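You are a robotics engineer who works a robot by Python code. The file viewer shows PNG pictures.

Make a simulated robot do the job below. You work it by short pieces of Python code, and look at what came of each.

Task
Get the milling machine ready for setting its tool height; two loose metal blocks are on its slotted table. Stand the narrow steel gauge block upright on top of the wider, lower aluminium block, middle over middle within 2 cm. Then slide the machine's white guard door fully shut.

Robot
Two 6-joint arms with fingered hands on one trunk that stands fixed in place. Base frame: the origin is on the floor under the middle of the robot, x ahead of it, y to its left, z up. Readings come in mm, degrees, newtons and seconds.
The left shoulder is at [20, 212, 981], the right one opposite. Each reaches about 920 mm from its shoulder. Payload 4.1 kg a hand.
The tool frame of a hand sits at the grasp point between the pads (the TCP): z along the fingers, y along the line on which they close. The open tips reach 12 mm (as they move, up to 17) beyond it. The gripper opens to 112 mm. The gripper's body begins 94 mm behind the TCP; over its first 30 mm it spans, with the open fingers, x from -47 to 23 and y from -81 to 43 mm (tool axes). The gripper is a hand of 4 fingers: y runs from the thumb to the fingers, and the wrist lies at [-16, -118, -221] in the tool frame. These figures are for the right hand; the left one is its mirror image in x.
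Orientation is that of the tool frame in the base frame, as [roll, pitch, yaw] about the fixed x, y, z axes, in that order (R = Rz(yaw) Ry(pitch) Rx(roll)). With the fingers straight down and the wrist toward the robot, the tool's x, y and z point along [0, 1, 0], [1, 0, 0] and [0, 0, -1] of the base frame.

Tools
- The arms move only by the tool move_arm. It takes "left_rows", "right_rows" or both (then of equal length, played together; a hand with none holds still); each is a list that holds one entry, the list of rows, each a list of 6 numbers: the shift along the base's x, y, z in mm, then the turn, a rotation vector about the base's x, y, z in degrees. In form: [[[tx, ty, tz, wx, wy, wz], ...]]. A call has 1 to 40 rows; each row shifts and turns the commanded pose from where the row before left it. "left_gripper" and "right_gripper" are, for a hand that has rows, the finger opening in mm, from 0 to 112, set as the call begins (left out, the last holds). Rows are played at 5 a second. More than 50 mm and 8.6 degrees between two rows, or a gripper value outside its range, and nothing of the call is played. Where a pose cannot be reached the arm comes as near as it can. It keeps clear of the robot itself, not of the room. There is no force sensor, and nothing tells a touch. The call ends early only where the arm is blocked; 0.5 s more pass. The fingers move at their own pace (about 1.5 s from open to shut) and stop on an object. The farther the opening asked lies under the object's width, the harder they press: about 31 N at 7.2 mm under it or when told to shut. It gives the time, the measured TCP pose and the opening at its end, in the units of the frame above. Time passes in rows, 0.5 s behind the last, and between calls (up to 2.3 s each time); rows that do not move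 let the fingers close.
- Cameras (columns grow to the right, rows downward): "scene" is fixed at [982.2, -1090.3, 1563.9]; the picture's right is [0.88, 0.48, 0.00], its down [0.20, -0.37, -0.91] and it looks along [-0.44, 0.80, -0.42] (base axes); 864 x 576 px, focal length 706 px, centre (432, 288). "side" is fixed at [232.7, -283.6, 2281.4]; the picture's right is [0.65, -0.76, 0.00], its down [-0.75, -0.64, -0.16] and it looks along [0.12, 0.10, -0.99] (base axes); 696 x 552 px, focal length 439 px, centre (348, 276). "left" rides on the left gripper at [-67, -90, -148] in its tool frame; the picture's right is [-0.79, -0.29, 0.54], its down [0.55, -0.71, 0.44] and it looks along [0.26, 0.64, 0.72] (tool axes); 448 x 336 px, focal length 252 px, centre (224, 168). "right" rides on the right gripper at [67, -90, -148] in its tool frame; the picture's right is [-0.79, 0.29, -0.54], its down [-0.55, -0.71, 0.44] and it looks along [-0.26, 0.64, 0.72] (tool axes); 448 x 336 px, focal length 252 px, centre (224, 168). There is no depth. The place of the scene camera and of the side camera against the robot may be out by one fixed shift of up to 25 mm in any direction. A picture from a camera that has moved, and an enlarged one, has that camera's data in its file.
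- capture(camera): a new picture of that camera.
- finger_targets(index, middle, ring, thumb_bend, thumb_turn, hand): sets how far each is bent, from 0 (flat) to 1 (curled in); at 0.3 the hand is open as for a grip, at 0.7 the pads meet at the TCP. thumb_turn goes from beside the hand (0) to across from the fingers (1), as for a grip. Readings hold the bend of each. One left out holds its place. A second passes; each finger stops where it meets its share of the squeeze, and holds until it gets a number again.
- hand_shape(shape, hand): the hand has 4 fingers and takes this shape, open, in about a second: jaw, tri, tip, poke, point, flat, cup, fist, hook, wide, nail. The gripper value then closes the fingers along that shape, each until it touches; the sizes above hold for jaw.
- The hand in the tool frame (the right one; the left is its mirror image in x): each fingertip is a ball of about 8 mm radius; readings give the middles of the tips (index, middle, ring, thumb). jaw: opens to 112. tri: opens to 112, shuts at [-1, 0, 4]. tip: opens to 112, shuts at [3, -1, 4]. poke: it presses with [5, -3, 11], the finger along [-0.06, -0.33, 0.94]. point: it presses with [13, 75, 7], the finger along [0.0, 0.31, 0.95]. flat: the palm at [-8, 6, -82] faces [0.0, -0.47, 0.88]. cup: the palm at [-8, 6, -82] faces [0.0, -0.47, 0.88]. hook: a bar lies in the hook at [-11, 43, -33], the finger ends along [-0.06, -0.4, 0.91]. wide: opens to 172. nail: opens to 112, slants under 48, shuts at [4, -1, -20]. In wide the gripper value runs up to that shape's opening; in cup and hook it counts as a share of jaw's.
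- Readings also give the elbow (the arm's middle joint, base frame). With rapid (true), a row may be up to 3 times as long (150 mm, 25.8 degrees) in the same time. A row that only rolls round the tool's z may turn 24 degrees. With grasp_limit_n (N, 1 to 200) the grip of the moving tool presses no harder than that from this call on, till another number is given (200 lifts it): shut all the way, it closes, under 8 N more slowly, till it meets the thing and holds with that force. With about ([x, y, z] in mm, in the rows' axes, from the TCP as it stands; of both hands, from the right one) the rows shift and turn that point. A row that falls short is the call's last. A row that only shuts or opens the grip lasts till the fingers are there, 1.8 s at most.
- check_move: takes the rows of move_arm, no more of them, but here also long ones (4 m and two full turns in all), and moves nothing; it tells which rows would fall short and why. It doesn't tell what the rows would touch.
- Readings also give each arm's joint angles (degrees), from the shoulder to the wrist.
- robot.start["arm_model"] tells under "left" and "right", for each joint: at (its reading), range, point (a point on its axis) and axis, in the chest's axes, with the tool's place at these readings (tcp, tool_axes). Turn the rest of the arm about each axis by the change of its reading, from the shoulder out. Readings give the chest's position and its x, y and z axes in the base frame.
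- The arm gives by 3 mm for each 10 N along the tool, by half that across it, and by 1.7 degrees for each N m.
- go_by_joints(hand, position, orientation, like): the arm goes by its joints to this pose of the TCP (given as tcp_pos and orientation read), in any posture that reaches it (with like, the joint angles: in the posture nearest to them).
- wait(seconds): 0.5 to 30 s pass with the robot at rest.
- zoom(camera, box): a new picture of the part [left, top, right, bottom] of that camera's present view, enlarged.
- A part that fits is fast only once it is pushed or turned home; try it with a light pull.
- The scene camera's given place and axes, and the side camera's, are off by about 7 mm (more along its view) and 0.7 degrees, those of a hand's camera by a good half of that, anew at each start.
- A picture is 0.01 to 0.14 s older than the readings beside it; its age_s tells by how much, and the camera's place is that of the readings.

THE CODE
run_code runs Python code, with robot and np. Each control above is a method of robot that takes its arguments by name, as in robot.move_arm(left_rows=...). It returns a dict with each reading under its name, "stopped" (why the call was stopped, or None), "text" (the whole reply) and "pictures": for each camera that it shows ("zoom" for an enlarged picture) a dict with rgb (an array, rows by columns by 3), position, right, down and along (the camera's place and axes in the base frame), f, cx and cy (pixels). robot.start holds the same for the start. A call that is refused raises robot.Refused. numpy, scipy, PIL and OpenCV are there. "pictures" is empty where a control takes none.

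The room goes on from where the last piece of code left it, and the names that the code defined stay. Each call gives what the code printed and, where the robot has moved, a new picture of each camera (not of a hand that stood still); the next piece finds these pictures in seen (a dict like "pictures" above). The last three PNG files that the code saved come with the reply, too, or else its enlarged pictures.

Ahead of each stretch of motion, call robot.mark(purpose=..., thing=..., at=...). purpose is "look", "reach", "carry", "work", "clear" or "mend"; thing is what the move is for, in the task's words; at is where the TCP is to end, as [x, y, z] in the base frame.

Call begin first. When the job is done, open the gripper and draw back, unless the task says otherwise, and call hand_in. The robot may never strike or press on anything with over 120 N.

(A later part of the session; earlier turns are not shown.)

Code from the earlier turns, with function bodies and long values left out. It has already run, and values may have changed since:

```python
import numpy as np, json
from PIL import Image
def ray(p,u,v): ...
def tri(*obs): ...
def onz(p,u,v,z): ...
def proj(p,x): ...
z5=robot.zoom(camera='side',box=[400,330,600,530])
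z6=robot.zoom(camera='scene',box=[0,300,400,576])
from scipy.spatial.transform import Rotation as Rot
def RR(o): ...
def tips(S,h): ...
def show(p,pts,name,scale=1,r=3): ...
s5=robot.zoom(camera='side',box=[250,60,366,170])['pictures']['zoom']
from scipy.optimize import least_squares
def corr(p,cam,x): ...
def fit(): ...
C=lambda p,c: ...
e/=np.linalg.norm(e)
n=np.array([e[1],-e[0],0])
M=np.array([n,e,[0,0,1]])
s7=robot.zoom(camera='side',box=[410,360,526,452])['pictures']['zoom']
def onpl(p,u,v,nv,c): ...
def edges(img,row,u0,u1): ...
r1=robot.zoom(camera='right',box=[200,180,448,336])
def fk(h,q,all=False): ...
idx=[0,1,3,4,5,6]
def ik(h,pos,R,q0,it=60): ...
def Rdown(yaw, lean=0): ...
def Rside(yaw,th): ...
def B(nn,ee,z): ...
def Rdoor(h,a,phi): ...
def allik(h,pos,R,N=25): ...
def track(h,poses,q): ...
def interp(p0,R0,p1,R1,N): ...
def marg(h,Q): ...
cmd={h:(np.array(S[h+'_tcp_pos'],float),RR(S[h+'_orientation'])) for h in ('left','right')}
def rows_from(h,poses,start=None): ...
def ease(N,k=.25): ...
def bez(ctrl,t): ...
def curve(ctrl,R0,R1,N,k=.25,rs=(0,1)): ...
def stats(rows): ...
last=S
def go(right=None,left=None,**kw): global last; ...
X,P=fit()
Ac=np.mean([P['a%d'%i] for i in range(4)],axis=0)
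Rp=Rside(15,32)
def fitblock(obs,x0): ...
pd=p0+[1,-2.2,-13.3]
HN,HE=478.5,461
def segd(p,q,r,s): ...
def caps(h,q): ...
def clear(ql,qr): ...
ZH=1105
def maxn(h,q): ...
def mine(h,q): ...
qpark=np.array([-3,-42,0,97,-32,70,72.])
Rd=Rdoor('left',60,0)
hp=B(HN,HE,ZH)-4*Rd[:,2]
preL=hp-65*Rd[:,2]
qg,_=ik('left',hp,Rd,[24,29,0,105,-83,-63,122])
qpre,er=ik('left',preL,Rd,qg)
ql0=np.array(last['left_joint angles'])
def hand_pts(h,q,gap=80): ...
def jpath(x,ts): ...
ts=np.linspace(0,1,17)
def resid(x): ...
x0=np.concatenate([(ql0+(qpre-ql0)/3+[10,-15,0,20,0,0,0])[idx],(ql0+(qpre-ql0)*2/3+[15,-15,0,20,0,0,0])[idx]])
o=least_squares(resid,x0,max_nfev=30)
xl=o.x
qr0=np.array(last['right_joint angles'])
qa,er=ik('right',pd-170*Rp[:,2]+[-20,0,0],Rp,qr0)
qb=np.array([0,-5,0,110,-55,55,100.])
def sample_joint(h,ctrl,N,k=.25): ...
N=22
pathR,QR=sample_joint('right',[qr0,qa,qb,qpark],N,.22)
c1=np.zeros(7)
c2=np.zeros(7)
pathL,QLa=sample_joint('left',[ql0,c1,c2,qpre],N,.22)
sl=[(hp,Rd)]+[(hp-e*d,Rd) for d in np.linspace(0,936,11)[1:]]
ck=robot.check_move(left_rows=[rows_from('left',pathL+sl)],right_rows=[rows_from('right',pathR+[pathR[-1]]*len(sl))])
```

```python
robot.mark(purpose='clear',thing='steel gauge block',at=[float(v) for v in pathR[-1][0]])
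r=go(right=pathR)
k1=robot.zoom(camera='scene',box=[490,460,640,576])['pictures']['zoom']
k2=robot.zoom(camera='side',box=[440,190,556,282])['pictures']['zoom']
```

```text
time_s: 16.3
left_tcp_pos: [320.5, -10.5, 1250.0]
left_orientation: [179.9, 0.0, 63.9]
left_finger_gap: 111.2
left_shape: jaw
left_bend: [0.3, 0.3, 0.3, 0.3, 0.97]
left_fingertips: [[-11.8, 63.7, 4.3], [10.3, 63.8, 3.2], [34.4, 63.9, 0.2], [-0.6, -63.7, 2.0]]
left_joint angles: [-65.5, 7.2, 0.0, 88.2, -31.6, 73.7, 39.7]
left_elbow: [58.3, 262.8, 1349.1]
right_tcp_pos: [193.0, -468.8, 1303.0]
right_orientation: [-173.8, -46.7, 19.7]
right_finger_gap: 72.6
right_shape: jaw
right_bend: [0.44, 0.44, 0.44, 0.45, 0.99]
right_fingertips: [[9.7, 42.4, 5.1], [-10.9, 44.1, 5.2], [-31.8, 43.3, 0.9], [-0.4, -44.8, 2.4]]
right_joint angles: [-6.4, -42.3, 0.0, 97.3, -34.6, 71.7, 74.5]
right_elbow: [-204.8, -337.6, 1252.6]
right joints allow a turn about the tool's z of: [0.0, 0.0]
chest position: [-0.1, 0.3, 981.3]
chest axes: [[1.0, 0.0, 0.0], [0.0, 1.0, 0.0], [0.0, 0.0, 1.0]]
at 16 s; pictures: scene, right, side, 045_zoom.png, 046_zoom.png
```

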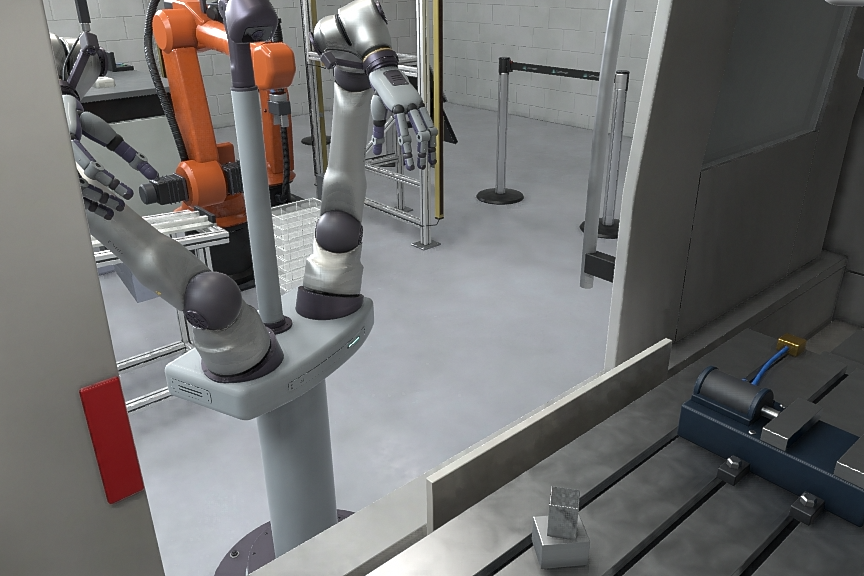

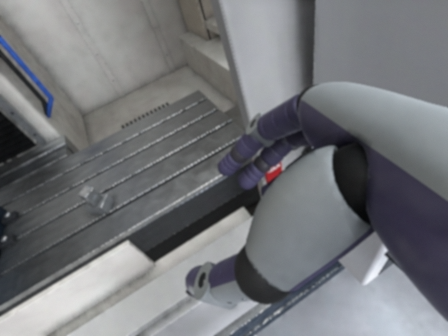

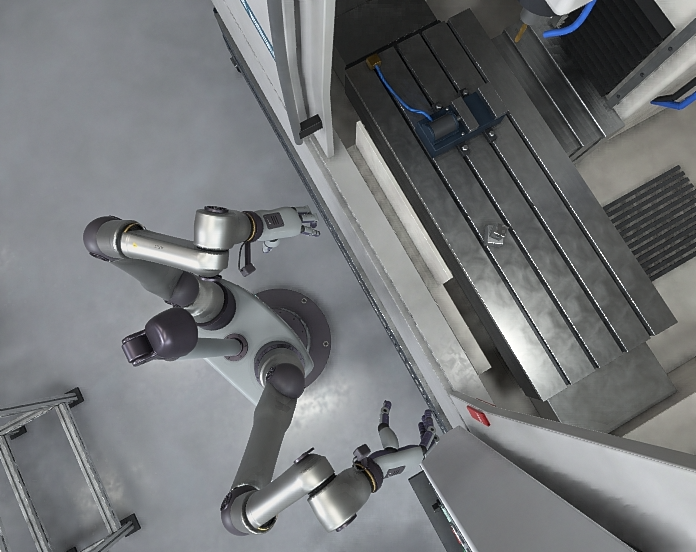

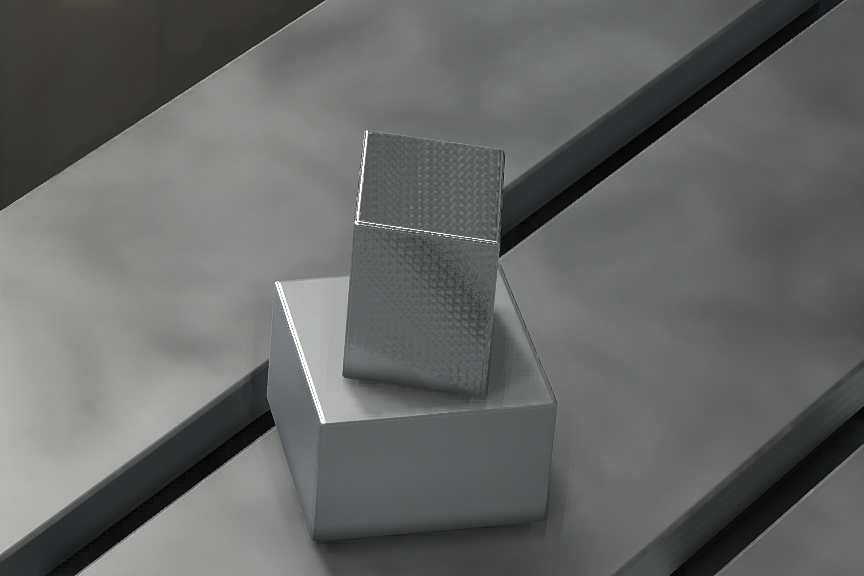

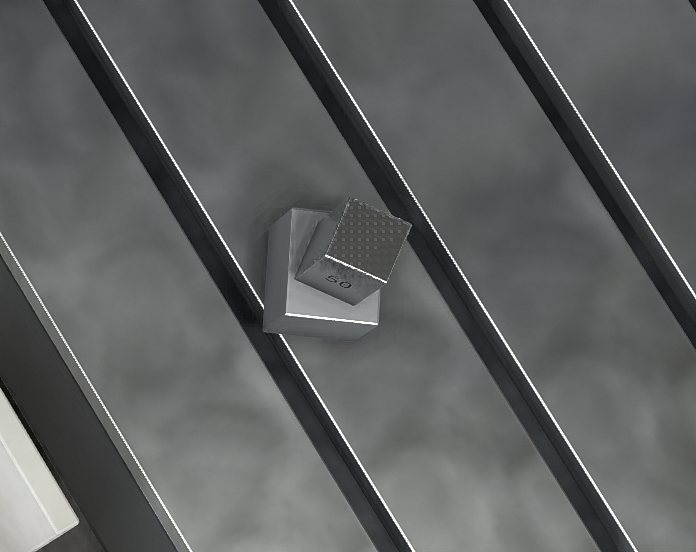

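```python
c1_,c2_=C(k1,'scene'),C(k2,'side')
xb=fitblock([(c1_,'0',(366,130)),(c1_,'1',(504,150)),(c1_,'2',(499,242)),(c1_,'3',(355,222)),(c1_,'2b',(487,397)),(c1_,'3b',(343,376)),(c2_,'0',(326,256)),(c2_,'1',(350,198)),(c2_,'2',(411,224)),(c2_,'3',(386,282))],[788,-412,921,0,0,15])
print('offset',xb[:3]-Ac, 'al corners now',tri((c1_,277,282),(c2_,286,314))[0],P['a0'],tri((c1_,323,423),(c2_,378,324))[0],P['a3'])
rc=C(seen['right'],'right')
k3=robot.zoom(camera='right',box=[180,0,400,165])['pictures']['zoom']
k4=robot.zoom(camera='right',box=[290,200,440,312])['pictures']['zoom']
Image.fromarray(k3['rgb']).resize((896,672),Image.BICUBIC).save('a.png');Image.fromarray(k4['rgb']).resize((896,672),Image.BICUBIC).save('b.png')
print(M@rc['position'])
```

```text
[ 789.6 -412.1  922.1   -0.3   -0.2   15.5] [ 0.2  0.4 -0.3 -0.  -0.3 -0.1  0.6 -0.1 -0.9 -0.2  0.9 -0.1 -0.2 -0.3
  0.  -0.  -0.1  0.3  0.3  0.1]
offset [ 1.2 -0.1  1.5] al corners now [ 750.7 -408.4  920.8] [ 750.5 -408.1  920.6] [ 777.9 -448.7  920.7] [ 777.9 -448.7  920.6]
[ 246.5 -355.7 1454.1]
at 16 s; pictures: a.png, b.png
```

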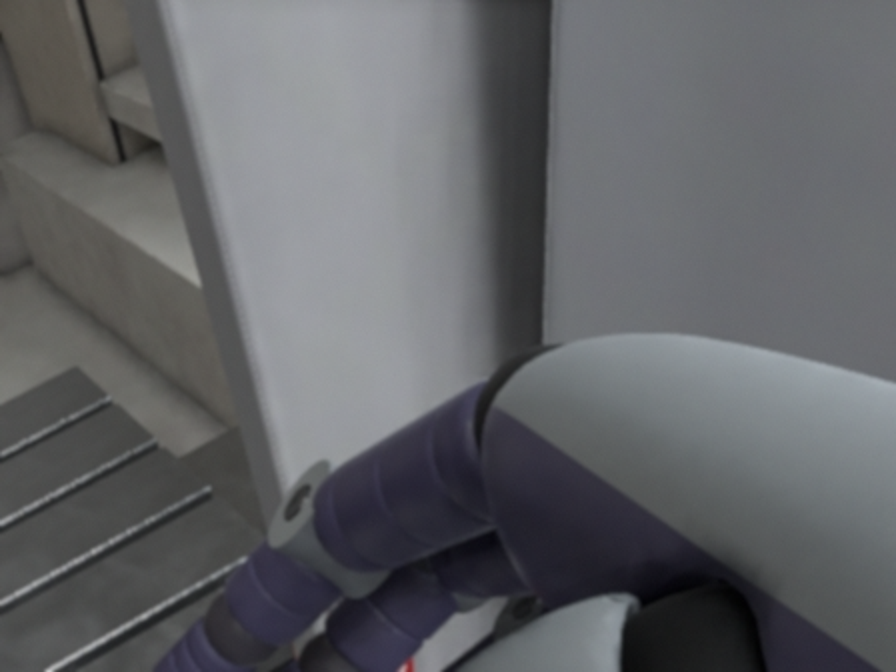

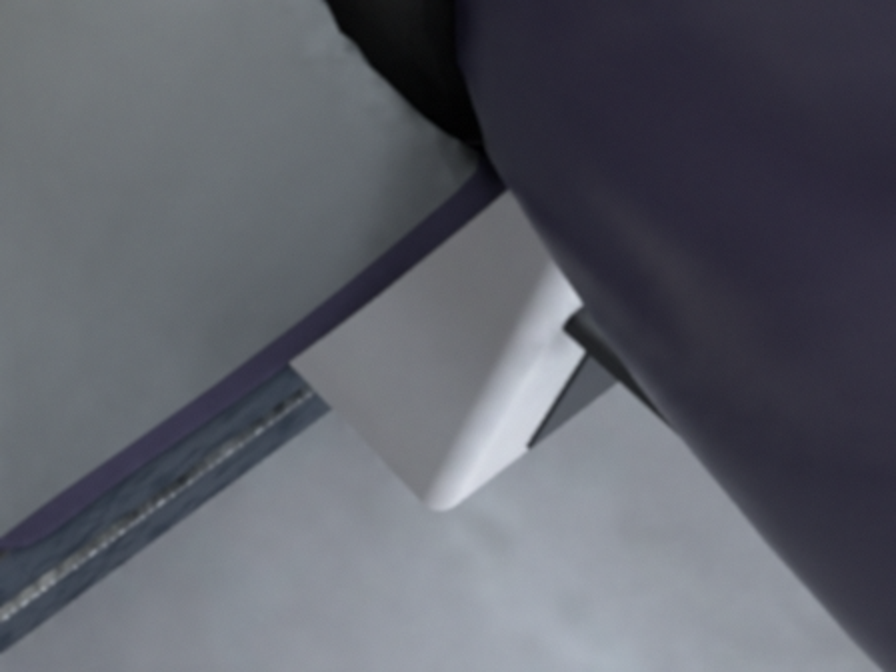

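```python
k3c,k4c=C(k3,'right'),C(k4,'right');z5p=C(z5['pictures']['zoom'],'side');z6p=C(z6['pictures']['zoom'],'scene');s7c=C(s7,'side')
x,err=tri((k4c,438/2,510/2),(z5p,111,338));print('box front corner',M@x,err)
for ee in (-480,-490,-500):
    print(ee,'hand outer',[M@onpl(k3c,u/2,v/2,e,ee) for u,v in [(163,0),(283,480)]],'hand inner',[M@onpl(k3c,u/2,v/2,e,ee) for u,v in [(130,0),(262,510)]])
    print(ee,'scene inner',[M@onpl(z6p,*uv,e,ee) for uv in [(216,0),(344,575)]],'side',[M@onpl(s7c,*uv,e,ee) for uv in [(238,205),(275,183),(470,320),(695,380),(695,322)]])
print('box back edge',[M@onpl(k3c,u/2,v/2,e,ee) for ee in (-560,-580) for u,v in [(552,0),(543,340)]])
N=20
pathL,QLa=sample_joint('left',[ql0,c1,c2,qpre],N,.2)
print(stats(rows_from('left',pathL)))
print(robot.check_move(left_rows=[rows_from('left',pathL+sl)])['text'])
```

```text
box front corner [ 323.1 -588.2  796.6] [2.7, 2.7]
-480 hand outer [array([ 513.6, -480. , 1379.8]), array([ 499.7, -480. , 1238.1])] hand inner [array([ 533.4, -480. , 1377.4]), array([ 521.7, -480. , 1211.6])]
-480 scene inner [array([ 515.8, -480. , 1227.3]), array([ 508.8, -480. ,  808.3])] side [array([ 514.9, -480. ,  821.6]), array([ 538.5, -480. ,  820.4]), array([ 514.1, -480. , 1217.7]), array([ 531.6, -480. , 1398.9]), array([ 554.1, -480. , 1351.5])]
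-490 hand outer [array([ 535.1, -490. , 1373.8]), array([ 520. , -490. , 1220.7])] hand inner [array([ 556.5, -490. , 1371.2]), array([ 543.8, -490. , 1192.1])]
-490 scene inner [array([ 557.5, -490. , 1245.2]), array([ 550.8, -490. ,  848.7])] side [array([ 522.1, -490. ,  772.7]), array([ 546.4, -490. ,  771.4]), array([ 521.2, -490. , 1182.1]), array([ 539.3, -490. , 1369.3]), array([ 562.5, -490. , 1320.4])]
-500 hand outer [array([ 556.5, -500. , 1367.8]), array([ 540.4, -500. , 1203.4])] hand inner [array([ 579.5, -500. , 1365. ]), array([ 565.9, -500. , 1172.6])]
-500 scene inner [array([ 599.1, -500. , 1263.1]), array([ 592.8, -500. ,  889.1])] side [array([ 529.2, -500. ,  723.7]), array([ 554.3, -500. ,  722.4]), array([ 528.2, -500. , 1146.4]), array([ 547. , -500. , 1339.7]), array([ 571. , -500. , 1289.2])]
box back edge [array([ 466.6, -560. , 1358.5]), array([ 465.9, -560. , 1265.3]), array([ 488.1, -580. , 1349.1]), array([ 487.4, -580. , 1246.9])]
units 15.240432520926156
(20, np.float64(35.6), np.float64(7.1))
every row is in reach
left fingertips at the last pose, as now bent (base frame): [[342.0, -603.0, 1117.0], [343.0, -603.0, 1094.0], [342.0, -599.0, 1071.0], [216.0, -622.0, 1105.0]]
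at 16 s; pictures: scene, side
```

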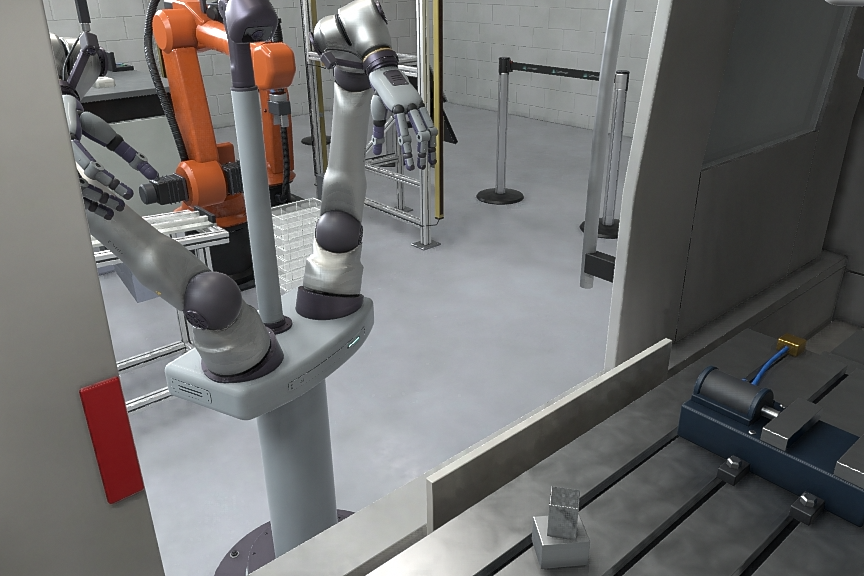

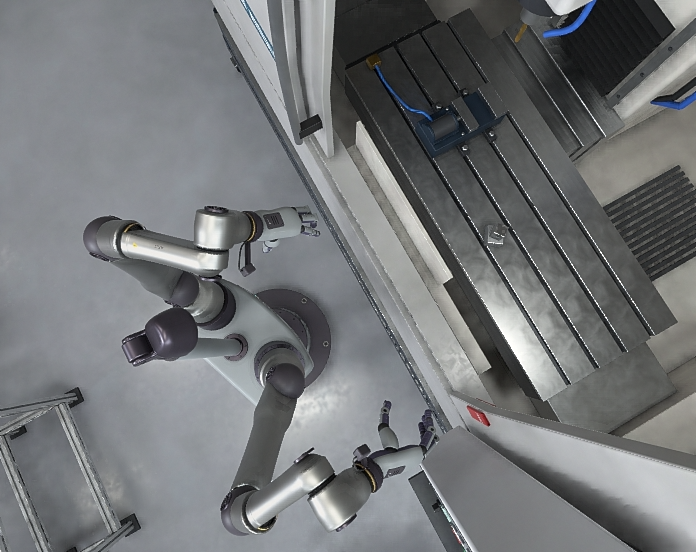

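```python
robot.mark(purpose='reach',thing='guard door handle',at=[float(v) for v in hp])
r=go(left=pathL,left_gripper=70)
print(M@np.array(last['left_tcp_pos']))
m1=robot.zoom(camera='scene',box=[480,110,680,260])['pictures']['zoom']
m2=robot.zoom(camera='side',box=[230,40,366,150])['pictures']['zoom']
BAR=[B(HN,HE,z) for z in (1050,1105,1160)]
show(C(m1,'scene'),BAR+list(tips(last,'left')),'a.png');show(C(m2,'side'),BAR+list(tips(last,'left')),'b.png');show(C(r['pictures']['left'],'left'),BAR+list(tips(last,'left')),'c.png',scale=2)
```

```text
time_s: 20.7
left_tcp_pos: [598.7, 331.2, 1103.6]
left_orientation: [150.7, 89.7, 70.0]
left_finger_gap: 69.6
left_shape: jaw
left_bend: [0.45, 0.45, 0.45, 0.45, 0.99]
left_fingertips: [[-10.4, 41.9, 3.8], [10.6, 43.0, 3.9], [32.2, 43.4, 0.1], [0.2, -43.6, 3.9]]
left_joint angles: [31.8, 30.0, 0.0, 97.7, -91.3, -68.7, 129.6]
left_elbow: [203.6, 423.9, 1224.4]
right_tcp_pos: [193.2, -468.7, 1302.8]
right_orientation: [-173.8, -46.6, 19.8]
right_finger_gap: 72.6
right_shape: jaw
right_bend: [0.44, 0.44, 0.44, 0.45, 0.99]
right_fingertips: [[9.7, 42.4, 5.1], [-10.9, 44.1, 5.2], [-31.8, 43.3, 0.9], [-0.4, -44.8, 2.4]]
right_joint angles: [-4.4, -42.0, 0.0, 96.9, -33.0, 70.9, 73.0]
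right_elbow: [-201.5, -329.9, 1256.3]
left joints allow a turn about the tool's z of: [90.0, -30.0]
chest position: [-0.1, 0.3, 981.3]
chest axes: [[1.0, 0.0, 0.0], [0.0, 1.0, 0.0], [0.0, 0.0, 1.0]]
[ 443.1  521.3 1103.6]
Traceback (most recent call last):
  File "code34", line 8, in <module>
    show(C(m1,'scene'),BAR+list(tips(last,'left')),'a.png');show(C(m2,'side'),BAR+list(tips(last,'left')),'b.png');show(C(r['pictures']['left'],'left'),BAR+list(tips(last,'left')),'c.png',scale=2)
                                                                                                                          ~~~~~~~~~~~~~^^^^^^^^
KeyError: 'left'
at 21 s; pictures: scene, left, side, a.png, b.png
```

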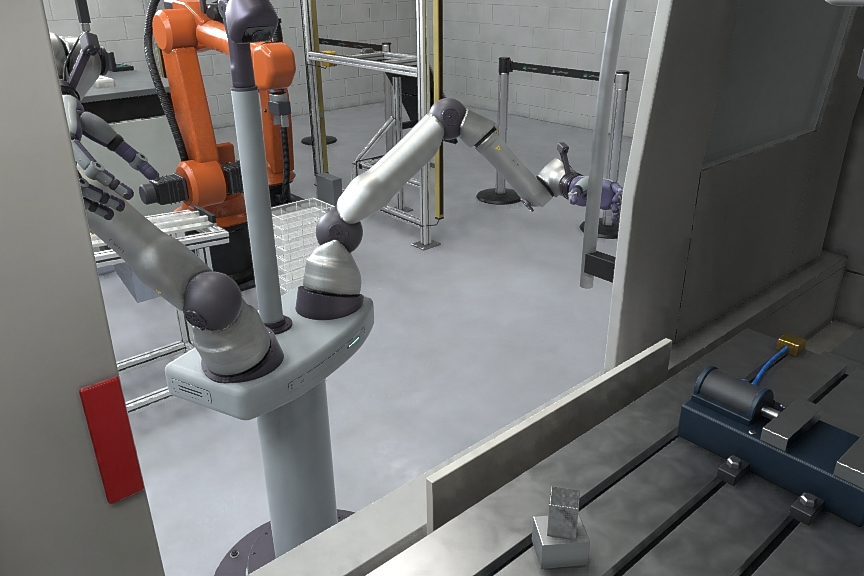

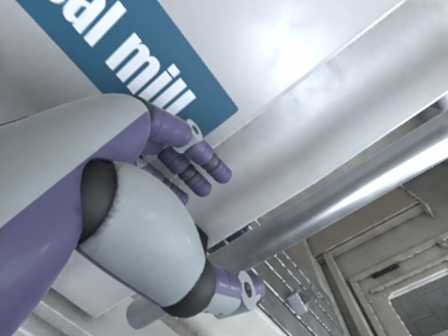

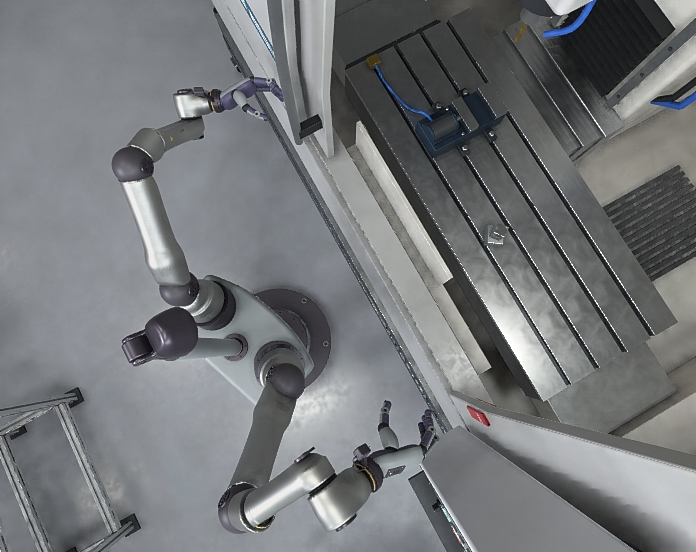

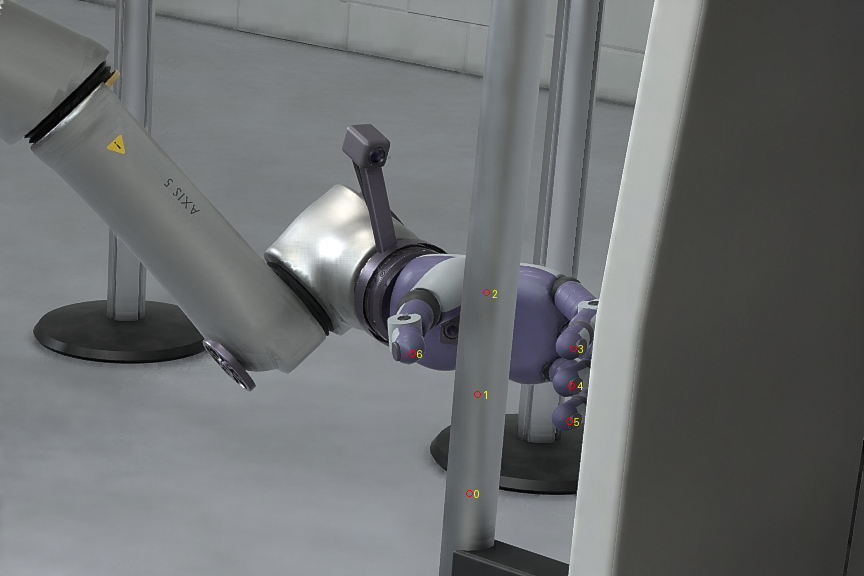

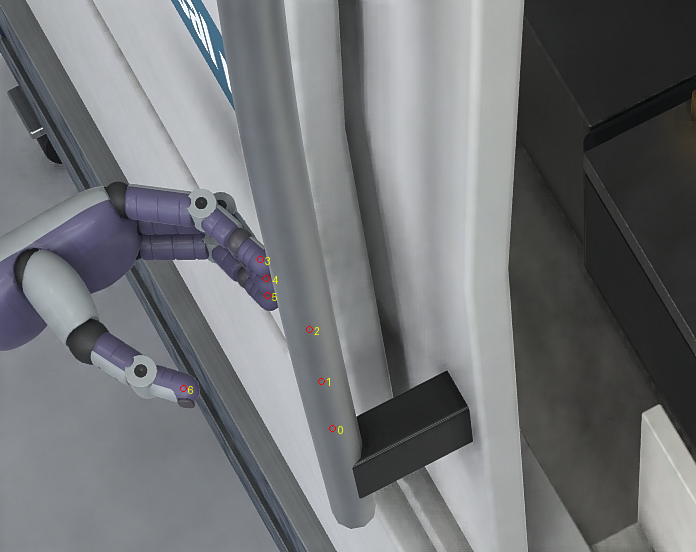

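```python
lc=C(seen['left'],'left')
BAR=[B(HN,HE,z) for z in (943,1105,1130,1160,1190,1210)]
show(lc,BAR+list(tips(last,'left')),'c.png',scale=3)
m1c=C(m1,'scene');m2c=C(m2,'side')
for row in (200,394,440): print(row,edges(m1['rgb'],row,440,540))
for row in (330,381): print(row,edges(m2['rgb'],row,270,370))
```

```text
200 [(471, 10)]
394 [(453, 48), (507, 18), (520, 26), (528, 14), (530, 13), (533, 43)]
440 [(450, 30), (503, 63), (527, 28), (529, 15)]
330 [(274, 10), (279, 12), (281, 51), (284, 60), (286, 6), (333, 6), (337, 21), (345, 6)]
381 [(297, 46), (344, 7), (348, 51), (354, 8), (356, 8)]
at 21 s; pictures: c.png
```

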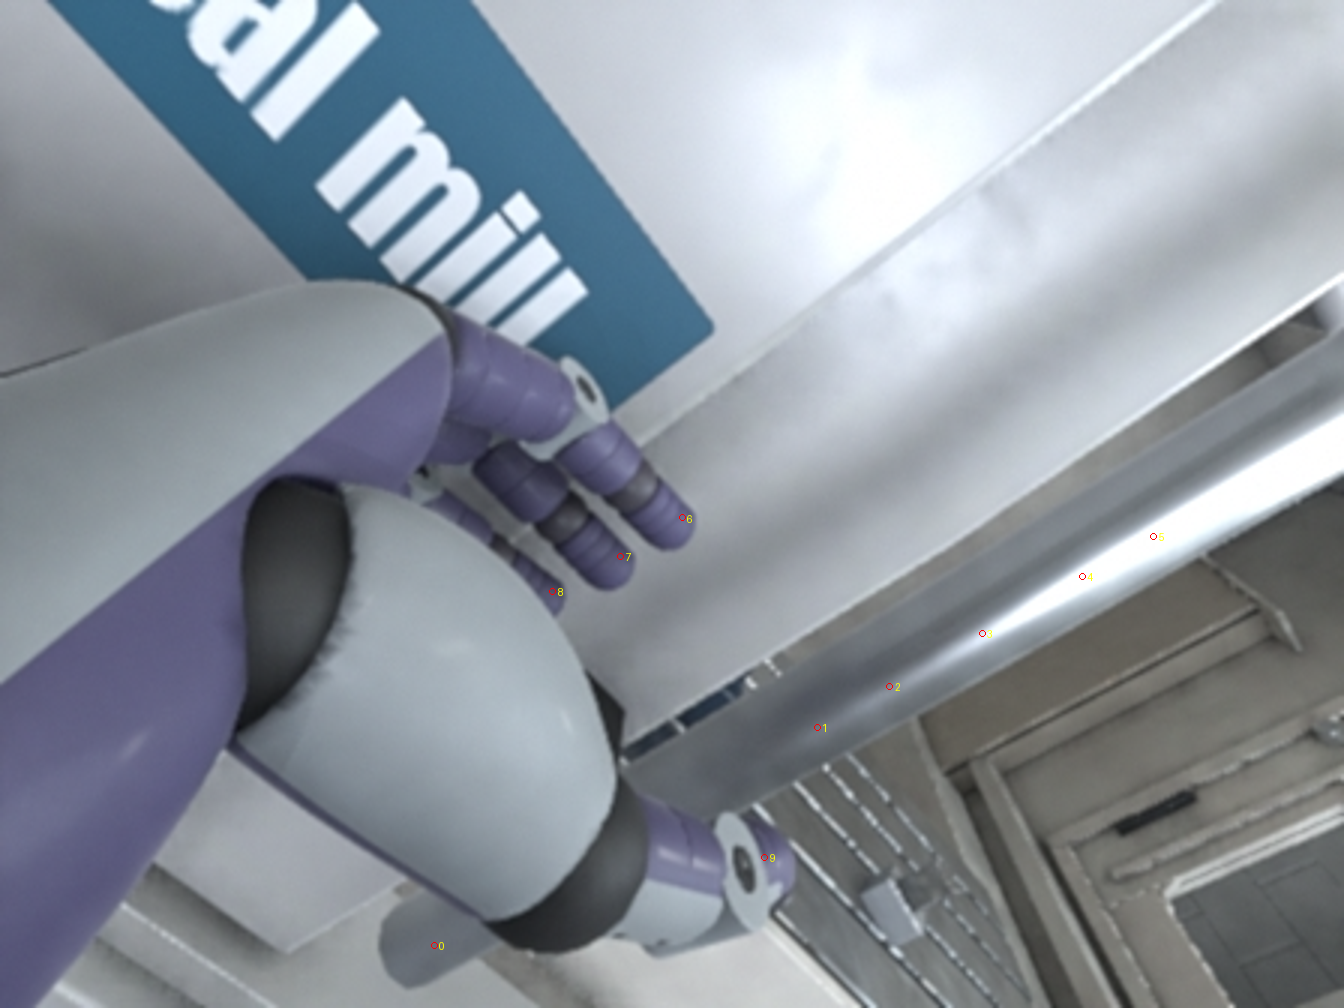

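```python
HN,HE=480.3,461.3
hp=B(HN,HE,ZH)-4*Rd[:,2]
p0,R0=cmd['left']
robot.mark(purpose='reach',thing='guard door handle',at=[float(v) for v in hp])
r=go(left=curve([p0,hp],R0,Rd,5,k=.4),left_gripper=54)
print(M@np.array(last['left_tcp_pos']),tips(last,'left')@M.T)
m2=robot.zoom(camera='side',box=[230,40,366,150])['pictures']['zoom']
```

```text
time_s: 22.1
left_tcp_pos: [612.8, 267.4, 1104.7]
left_orientation: [150.7, 89.7, 70.0]
left_finger_gap: 53.4
left_shape: jaw
left_bend: [0.51, 0.51, 0.5, 0.51, 1.0]
left_fingertips: [[-8.7, 34.6, 3.6], [11.1, 34.5, 5.8], [31.0, 36.4, 0.0], [-0.5, -36.0, 3.4]]
left_joint angles: [23.8, 28.8, 0.0, 104.4, -83.5, -62.9, 123.3]
left_elbow: [213.2, 396.7, 1240.1]
right_tcp_pos: [193.2, -468.7, 1302.7]
right_orientation: [-173.8, -46.6, 19.8]
right_finger_gap: 72.6
right_shape: jaw
right_bend: [0.44, 0.44, 0.44, 0.45, 0.99]
right_fingertips: [[9.7, 42.4, 5.1], [-10.9, 44.1, 5.2], [-31.8, 43.3, 0.9], [-0.4, -44.8, 2.4]]
right_joint angles: [-4.4, -42.0, 0.0, 96.9, -33.0, 70.9, 73.0]
right_elbow: [-201.5, -329.9, 1256.3]
left joints allow a turn about the tool's z of: [90.0, -30.0]
chest position: [-0.1, 0.3, 981.3]
chest axes: [[1.0, 0.0, 0.0], [0.0, 1.0, 0.0], [0.0, 0.0, 1.0]]
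[ 478.8  466.6 1104.7] [[ 510.6  480.7 1113.5]
 [ 511.6  478.9 1093.7]
 [ 510.4  485.  1073.8]
 [ 449.4  445.7 1105.1]]
at 22 s; pictures: scene, left, side, 057_zoom.png
```

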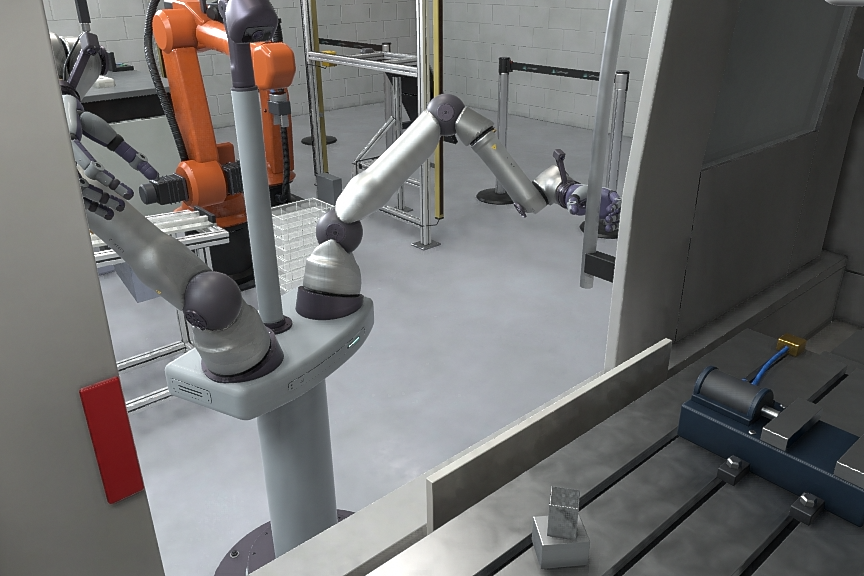

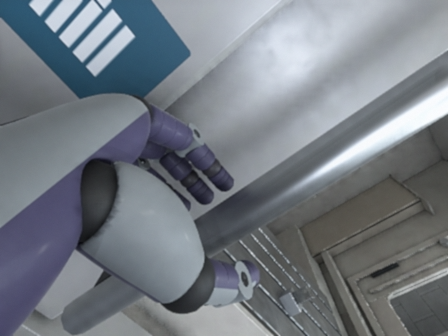

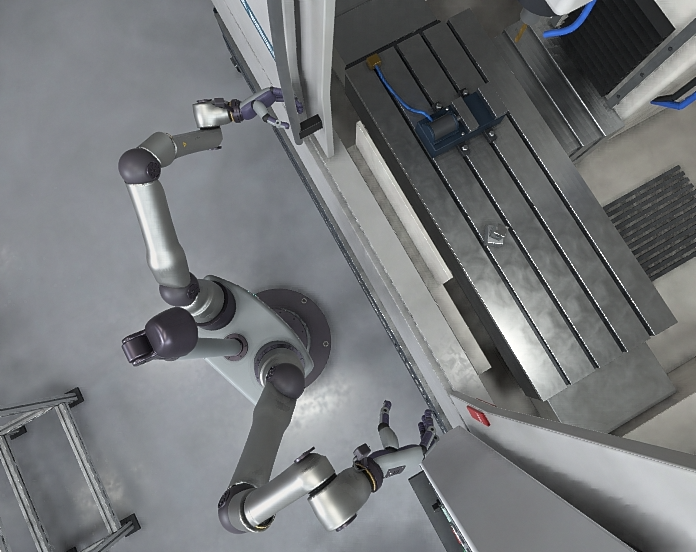

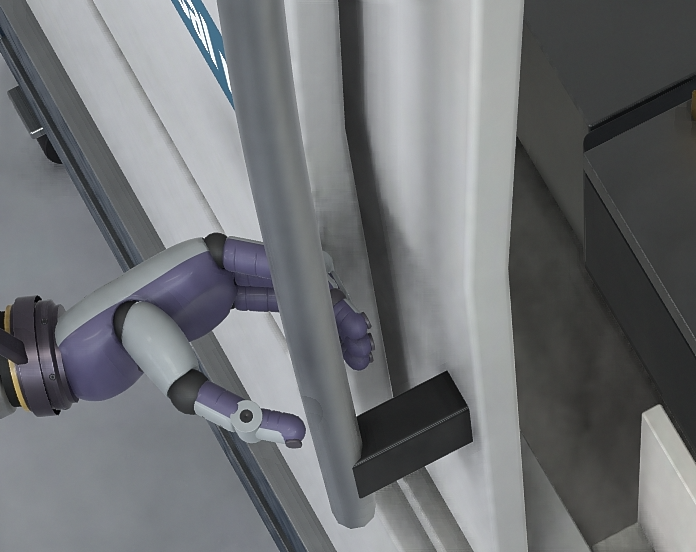

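```python
hp2=hp+1.5*Rd[:,2]
r=go(left=[(hp2,Rd)]*3,left_gripper=14)
print(M@np.array(last['left_tcp_pos']),tips(last,'left')@M.T)
m2=robot.zoom(camera='side',box=[230,40,366,150])['pictures']['zoom']
m1=robot.zoom(camera='scene',box=[520,140,670,260])['pictures']['zoom']
```

```text
time_s: 23.2
left_tcp_pos: [611.5, 265.2, 1104.0]
left_orientation: [145.8, 89.5, 65.2]
left_finger_gap: 23.9
left_shape: jaw
left_bend: [0.62, 0.62, 0.62, 0.61, 1.0]
left_fingertips: [[-7.8, 18.9, 3.9], [10.0, 18.6, 3.0], [29.8, 20.4, 0.8], [0.1, -20.7, 2.9]]
left_joint angles: [23.6, 28.8, 0.0, 104.5, -83.3, -62.7, 123.0]
left_elbow: [214.0, 395.8, 1240.5]
right_tcp_pos: [193.2, -468.8, 1302.7]
right_orientation: [-173.8, -46.6, 19.8]
right_finger_gap: 72.6
right_shape: jaw
right_bend: [0.44, 0.44, 0.44, 0.45, 0.99]
right_fingertips: [[9.7, 42.4, 5.1], [-10.9, 44.1, 5.2], [-31.8, 43.3, 0.9], [-0.4, -44.8, 2.4]]
right_joint angles: [-4.4, -42.0, 0.0, 96.9, -33.0, 70.9, 73.0]
right_elbow: [-201.5, -329.9, 1256.3]
left joints allow a turn about the tool's z of: [90.0, -30.0]
chest position: [0.0, 0.3, 981.3]
chest axes: [[1.0, -0.0001, -0.0001], [0.0001, 1.0, 0.0], [0.0001, 0.0, 1.0]]
[ 478.4  464.1 1104. ] [[ 496.7  470.1 1111.9]
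 [ 496.   470.9 1094.1]
 [ 496.5  473.9 1074.3]
 [ 462.   451.2 1103.8]]
at 23 s; pictures: scene, left, side, 060_zoom.png, 061_zoom.png
```

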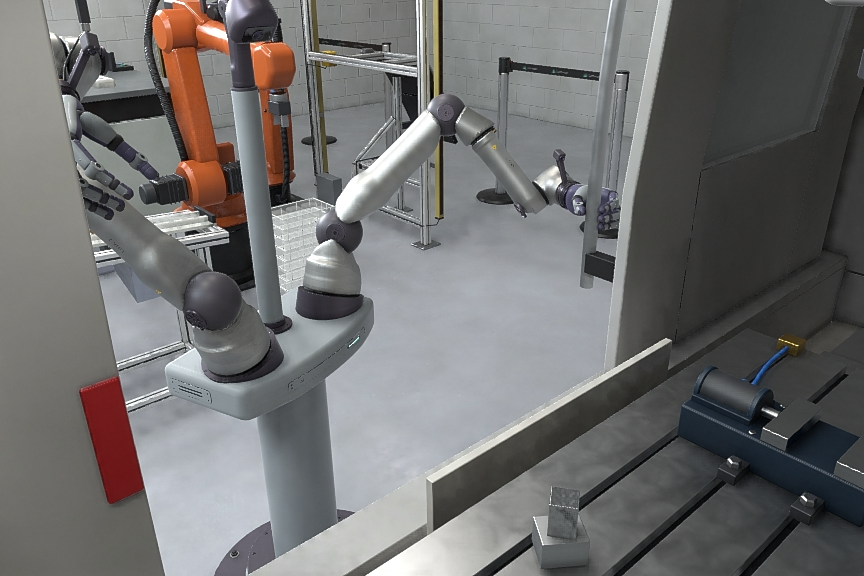

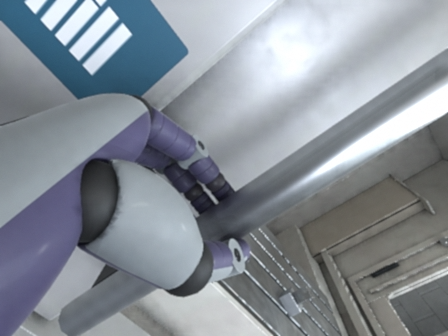

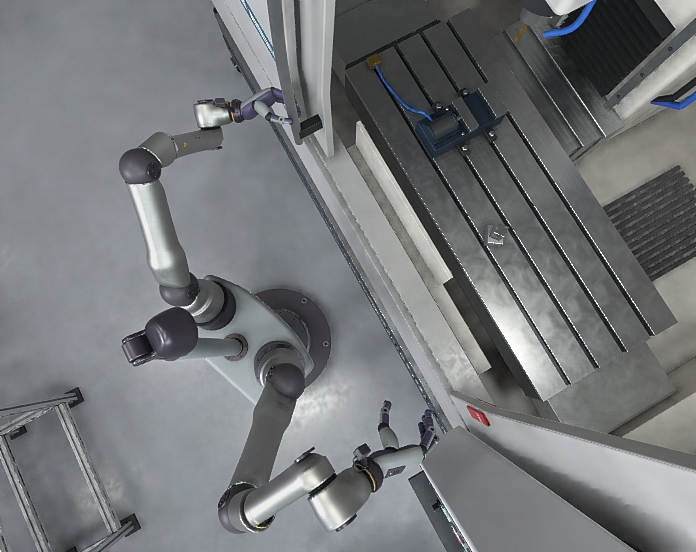

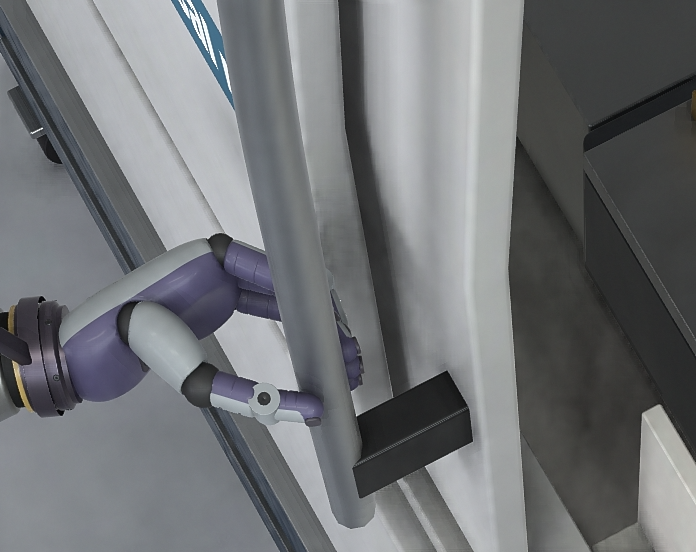

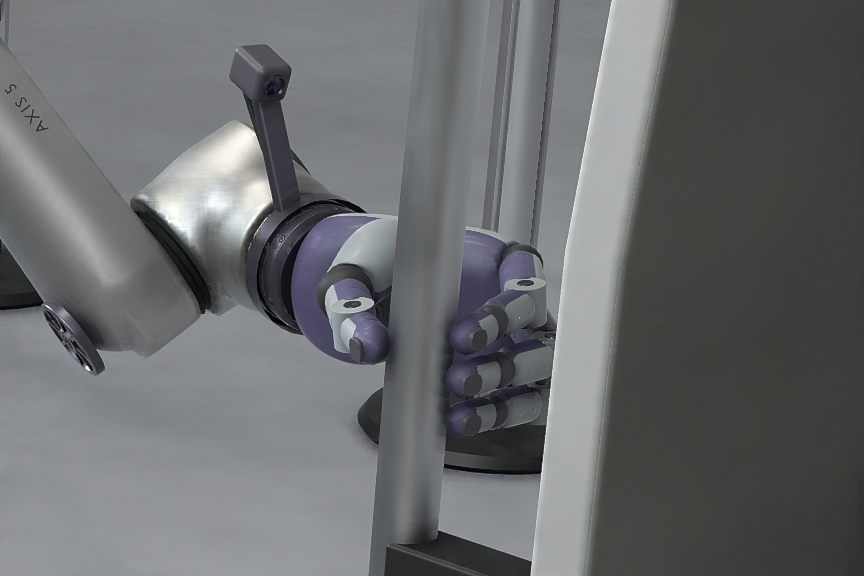

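```python
ed=np.array([np.sin(np.radians(20.75)),np.cos(np.radians(20.75)),0])
robot.mark(purpose='work',thing='white guard door',at=[float(v) for v in hp2-ed*922])
r=go(left=[(hp2-ed*d,Rd) for d in (5,16,31,47,60)])
print(M@np.array(last['left_tcp_pos']),M@cmd['left'][0],tips(last,'left')@M.T)
m2=robot.zoom(camera='side',box=[240,60,376,170])['pictures']['zoom']
```

```text
time_s: 24.7
left_tcp_pos: [595.4, 210.0, 1103.9]
left_orientation: [-120.7, 89.6, 157.3]
left_finger_gap: 16.6
left_shape: jaw
left_bend: [0.63, 0.7, 0.64, 0.67, 1.0]
left_fingertips: [[-8.1, 17.7, 2.5], [10.8, 8.6, 0.6], [30.6, 17.0, -1.3], [-2.5, 1.9, -4.0]]
left_joint angles: [17.8, 25.9, 0.0, 113.2, -77.0, -60.2, 116.9]
left_elbow: [206.6, 378.2, 1261.0]
right_tcp_pos: [193.1, -469.8, 1301.3]
right_orientation: [-173.9, -46.6, 19.7]
right_finger_gap: 72.6
right_shape: jaw
right_bend: [0.44, 0.44, 0.44, 0.45, 0.99]
right_fingertips: [[9.7, 42.4, 5.1], [-10.9, 44.1, 5.2], [-31.8, 43.3, 0.9], [-0.4, -44.8, 2.4]]
right_joint angles: [-4.9, -42.1, 0.0, 97.0, -33.5, 71.1, 73.5]
right_elbow: [-201.1, -334.7, 1256.3]
left joints allow a turn about the tool's z of: [100.0, -30.0]
chest position: [-0.5, 0.1, 980.9]
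chest axes: [[1.0, -0.0002, -0.0007], [0.0002, 1.0, 0.0], [0.0007, 0.0, 1.0]]
[ 482.8  406.8 1103.9] [ 479.   403.5 1105. ] [[ 499.6  413.1 1111.9]
 [ 490.6  410.4 1093. ]
 [ 496.9  416.1 1073.2]
 [ 482.6  411.2 1106.4]]
at 25 s; pictures: scene, left, side, 064_zoom.png
```

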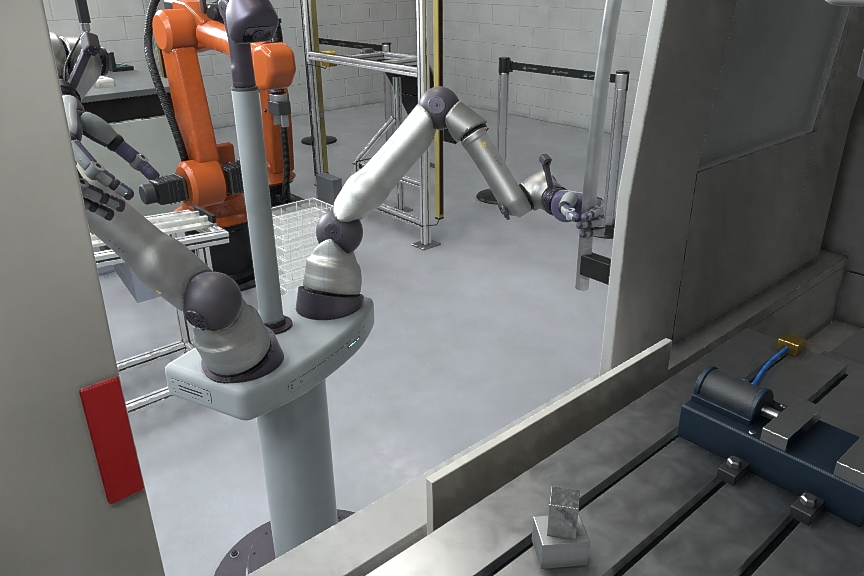

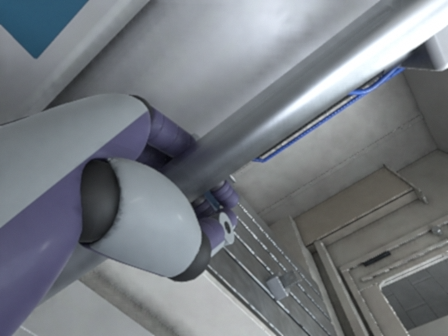

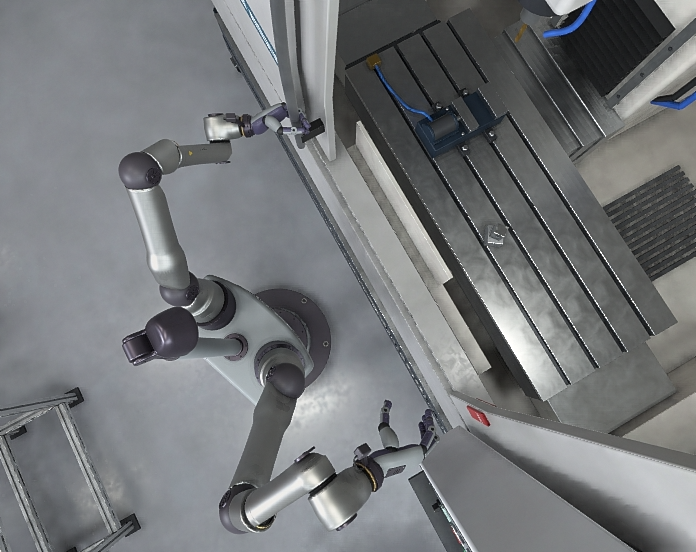

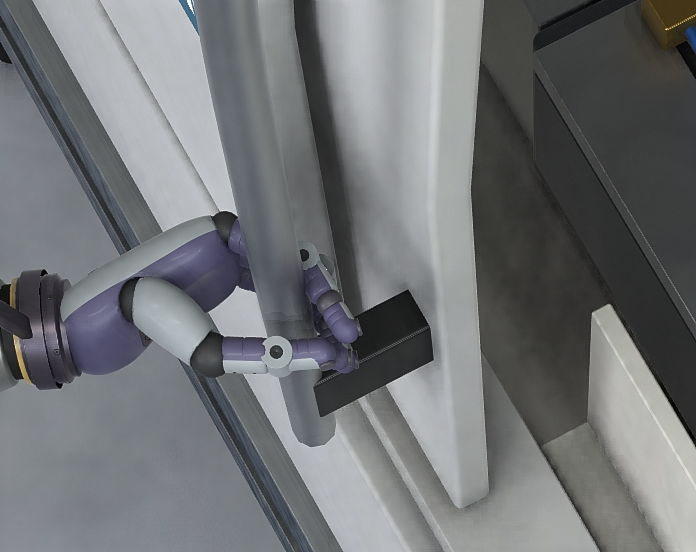

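```python
m2c=C(m2,'side')
print('bracket corner',M@onz(m2c,314,384,1020.7),'before',M@onz(C(s5,'side'),303,366,1020.7))
Rm=RR(last['left_orientation']);pm=np.array(last['left_tcp_pos'])
print('rot err',np.degrees(Rot.from_matrix(Rm@Rd.T).as_rotvec()))
for nm,uv in dict(mcp=(224,223),pip=(304,256),dip=(329,300),tip=(346,330),tmcp=(128,300),tj=(207,354),tip2=(277,352)).items():
    print(nm,Rm.T@(onz(m2c,*uv,1120)-pm))
def Tbar(a_,ee,yb=43,zb=-33,z=ZH):
    R=Rdoor('left',a_,0);return B(HN,ee,z)-R@np.array([0,yb,zb]),R
for a_ in (70,75,80,85,90):
  for z in (1105,1090):
    q=np.array([-75,70,0,50,60,-25,25.]);o_=[]
    for ee in (-400,-430,-460,-475,-490):
        q,er=ik('left',*Tbar(a_,ee,z=z),q);o_.append((ee,q.round().astype(int).tolist(),round(er)))
    print(a_,z,o_[2:])
```

```text
bracket corner [ 482.5  435.1 1020.7] before [ 482.1  448.6 1020.7]
rot err [ 0.2  0.4 -1.3]
mcp [-16.   31.2 -85.6]
pip [-16.2  38.7 -36.2]
dip [-16.2  24.   -9.7]
tip [-16.2  14.    8.3]
tmcp [ -15.5  -36.7 -105.3]
tj [-15.7 -39.9 -49.6]
tip2 [-15.9 -17.8 -17.1]
70 1105 [(-460, [-80, 84, 0, 26, 88, -27, -1], 0), (-475, [-80, 90, 0, 12, 102, -27, -18], 0), (-490, [-79, 99, 0, 2, 120, -30, -38], 93)]
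70 1090 [(-460, [-81, 84, 0, 28, 83, -28, 4], 0), (-475, [-80, 90, 0, 15, 96, -27, -11], 0), (-490, [-79, 100, 0, 2, 118, -29, -36], 93)]
75 1105 [(-460, [-80, 80, 0, 33, 78, -22, 9], 0), (-475, [-79, 85, 0, 23, 91, -21, -5], 0), (-490, [-77, 93, 0, 5, 116, -22, -33], 0)]
75 1090 [(-460, [-80, 81, 0, 35, 72, -23, 15], 0), (-475, [-79, 85, 0, 25, 85, -21, 2], 0), (-490, [-78, 92, 0, 11, 105, -21, -21], 0)]
80 1105 [(-460, [-79, 78, 0, 38, 64, -18, 23], 0), (-475, [-78, 82, 0, 29, 80, -15, 6], 0), (-490, [-77, 87, 0, 19, 103, -14, -18], 0)]
80 1090 [(-460, [-80, 79, 0, 40, 58, -20, 30], 0), (-475, [-79, 83, 0, 31, 72, -17, 15], 0), (-490, [-78, 87, 0, 21, 93, -15, -7], 0)]
85 1105 [(-460, [-79, 77, 0, 44, 43, -16, 44], 0), (-475, [-78, 80, 0, 34, 62, -11, 24], 0), (-490, [-75, 84, 0, 24, 97, -8, -12], 0)]
85 1090 [(-460, [-79, 78, 0, 46, 37, -19, 51], 0), (-475, [-79, 81, 0, 37, 51, -14, 36], 0), (-490, [-77, 85, 0, 26, 80, -9, 5], 0)]
90 1105 [(-460, [-78, 76, 0, 51, 17, -18, 70], 0), (-475, [-79, 79, 0, 42, 25, -13, 62], 0), (-490, [-73, 83, 0, 26, 99, -1, -15], 0)]
90 1090 [(-460, [-78, 77, 0, 53, 15, -21, 72], 0), (-475, [-79, 80, 0, 45, 21, -16, 66], 0), (-490, [-79, 83, 0, 33, 37, -9, 49], 0)]
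at 25 s; pictures: none, as the robot has not moved
```

```python
print('inner red',[M@onpl(z6p,*uv,n,558) for uv in [(167,187),(247,162),(300,397),(229,425)]])
for nn in (508,512,516,521): print(nn,'outer red',[M@onpl(s7c,*uv,n,nn) for uv in [(339,277),(425,322),(472,399),(375,342)]])
print('base of red at panel',[M@onpl(s7c,*uv,n,521) for uv in [(352,270),(441,315),(487,392)]])
r1c=C(r1['pictures']['zoom'],'right')
for uvr,uvs in [((240,229),(425,322)),((265,248),(472,399))]:
    x,err=tri((r1c,*uvr),(s7c,*uvs));print(M@x,err)
k5=robot.zoom(camera='side',box=[455,395,505,435])
k6=robot.zoom(camera='right',box=[235,135,315,195])
```

```text
inner red [array([ 558. , -532.9, 1153.1]), array([ 558. , -493. , 1151.5]), array([ 558. , -493.4,  994.5]), array([ 558. , -532.6,  997.2])]
508 outer red [array([ 508. , -486.3, 1034.6]), array([ 508. , -486.5, 1165.3]), array([ 508. , -520. , 1170.1]), array([ 508. , -519.6, 1031.3])]
512 outer red [array([ 512. , -492.2, 1010.3]), array([ 512. , -492.4, 1143.5]), array([ 512. , -526.6, 1148.4]), array([ 512. , -526.1, 1007. ])]
516 outer red [array([ 516. , -498.1,  985.9]), array([ 516. , -498.4, 1121.7]), array([ 516. , -533.2, 1126.8]), array([ 516. , -532.7,  982.6])]
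521 outer red [array([ 521. , -505.6,  955.5]), array([ 521. , -505.8, 1094.5]), array([ 521. , -541.4, 1099.7]), array([ 521. , -541. ,  952.1])]
base of red at panel [array([ 521. , -495.4,  998.2]), array([ 521. , -495.7, 1134.6]), array([ 521. , -530.6, 1137.3])]
[ 511.5 -490.7 1149.3] [0.6, 0.6]
[ 511.7 -528.6 1143.1] [1.3, 1.3]
at 25 s; pictures: 066_zoom.png, 067_zoom.png
```

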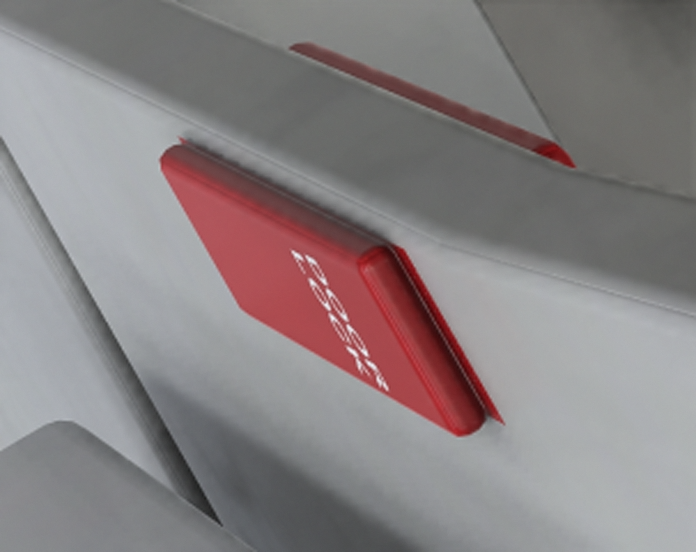

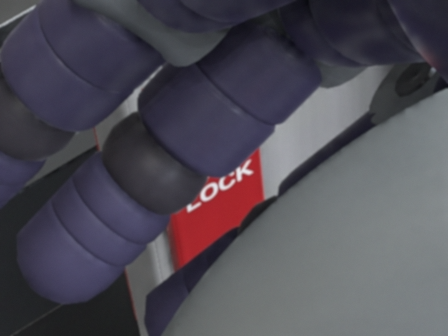

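```python
robot.mark(purpose='mend',thing='guard door handle',at=[float(v) for v in cmd['left'][0]])
last=robot.hand_shape(shape='hook',hand='left');print(last['text'])
print(M@np.array(last['left_tcp_pos']))
m2=robot.zoom(camera='side',box=[240,60,376,170])['pictures']['zoom']
m1=robot.zoom(camera='scene',box=[510,140,660,260])['pictures']['zoom']
```

```text
time_s: 26.4
left_tcp_pos: [586.3, 206.5, 1100.0]
left_orientation: [115.7, 87.5, 36.8]
left_finger_gap: 39.9
left_shape: hook
left_bend: [0.4, 0.38, 0.42, 0.32, 0.28]
left_fingertips: [[-10.9, 53.6, -8.7], [11.2, 52.8, -0.3], [33.0, 48.9, -6.1], [-63.8, 32.3, -30.1]]
left_joint angles: [16.7, 24.2, 0.0, 118.0, -70.8, -59.9, 108.8]
left_elbow: [196.9, 373.0, 1267.1]
right_tcp_pos: [193.1, -469.4, 1302.0]
right_orientation: [-173.8, -46.7, 19.7]
right_finger_gap: 72.6
right_shape: jaw
right_bend: [0.44, 0.44, 0.44, 0.45, 0.99]
right_fingertips: [[9.7, 42.4, 5.1], [-10.9, 44.1, 5.2], [-31.8, 43.3, 0.9], [-0.4, -44.8, 2.4]]
right_joint angles: [-4.9, -42.1, 0.0, 97.1, -33.5, 71.0, 73.5]
right_elbow: [-201.1, -334.7, 1256.3]
chest position: [0.1, -0.1, 980.6]
chest axes: [[1.0, 0.0, 0.0005], [0.0, 1.0, 0.0], [-0.0005, 0.0, 1.0]]
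[ 475.6  400.3 1100. ]
at 26 s; pictures: scene, left, side, 069_zoom.png, 070_zoom.png
```

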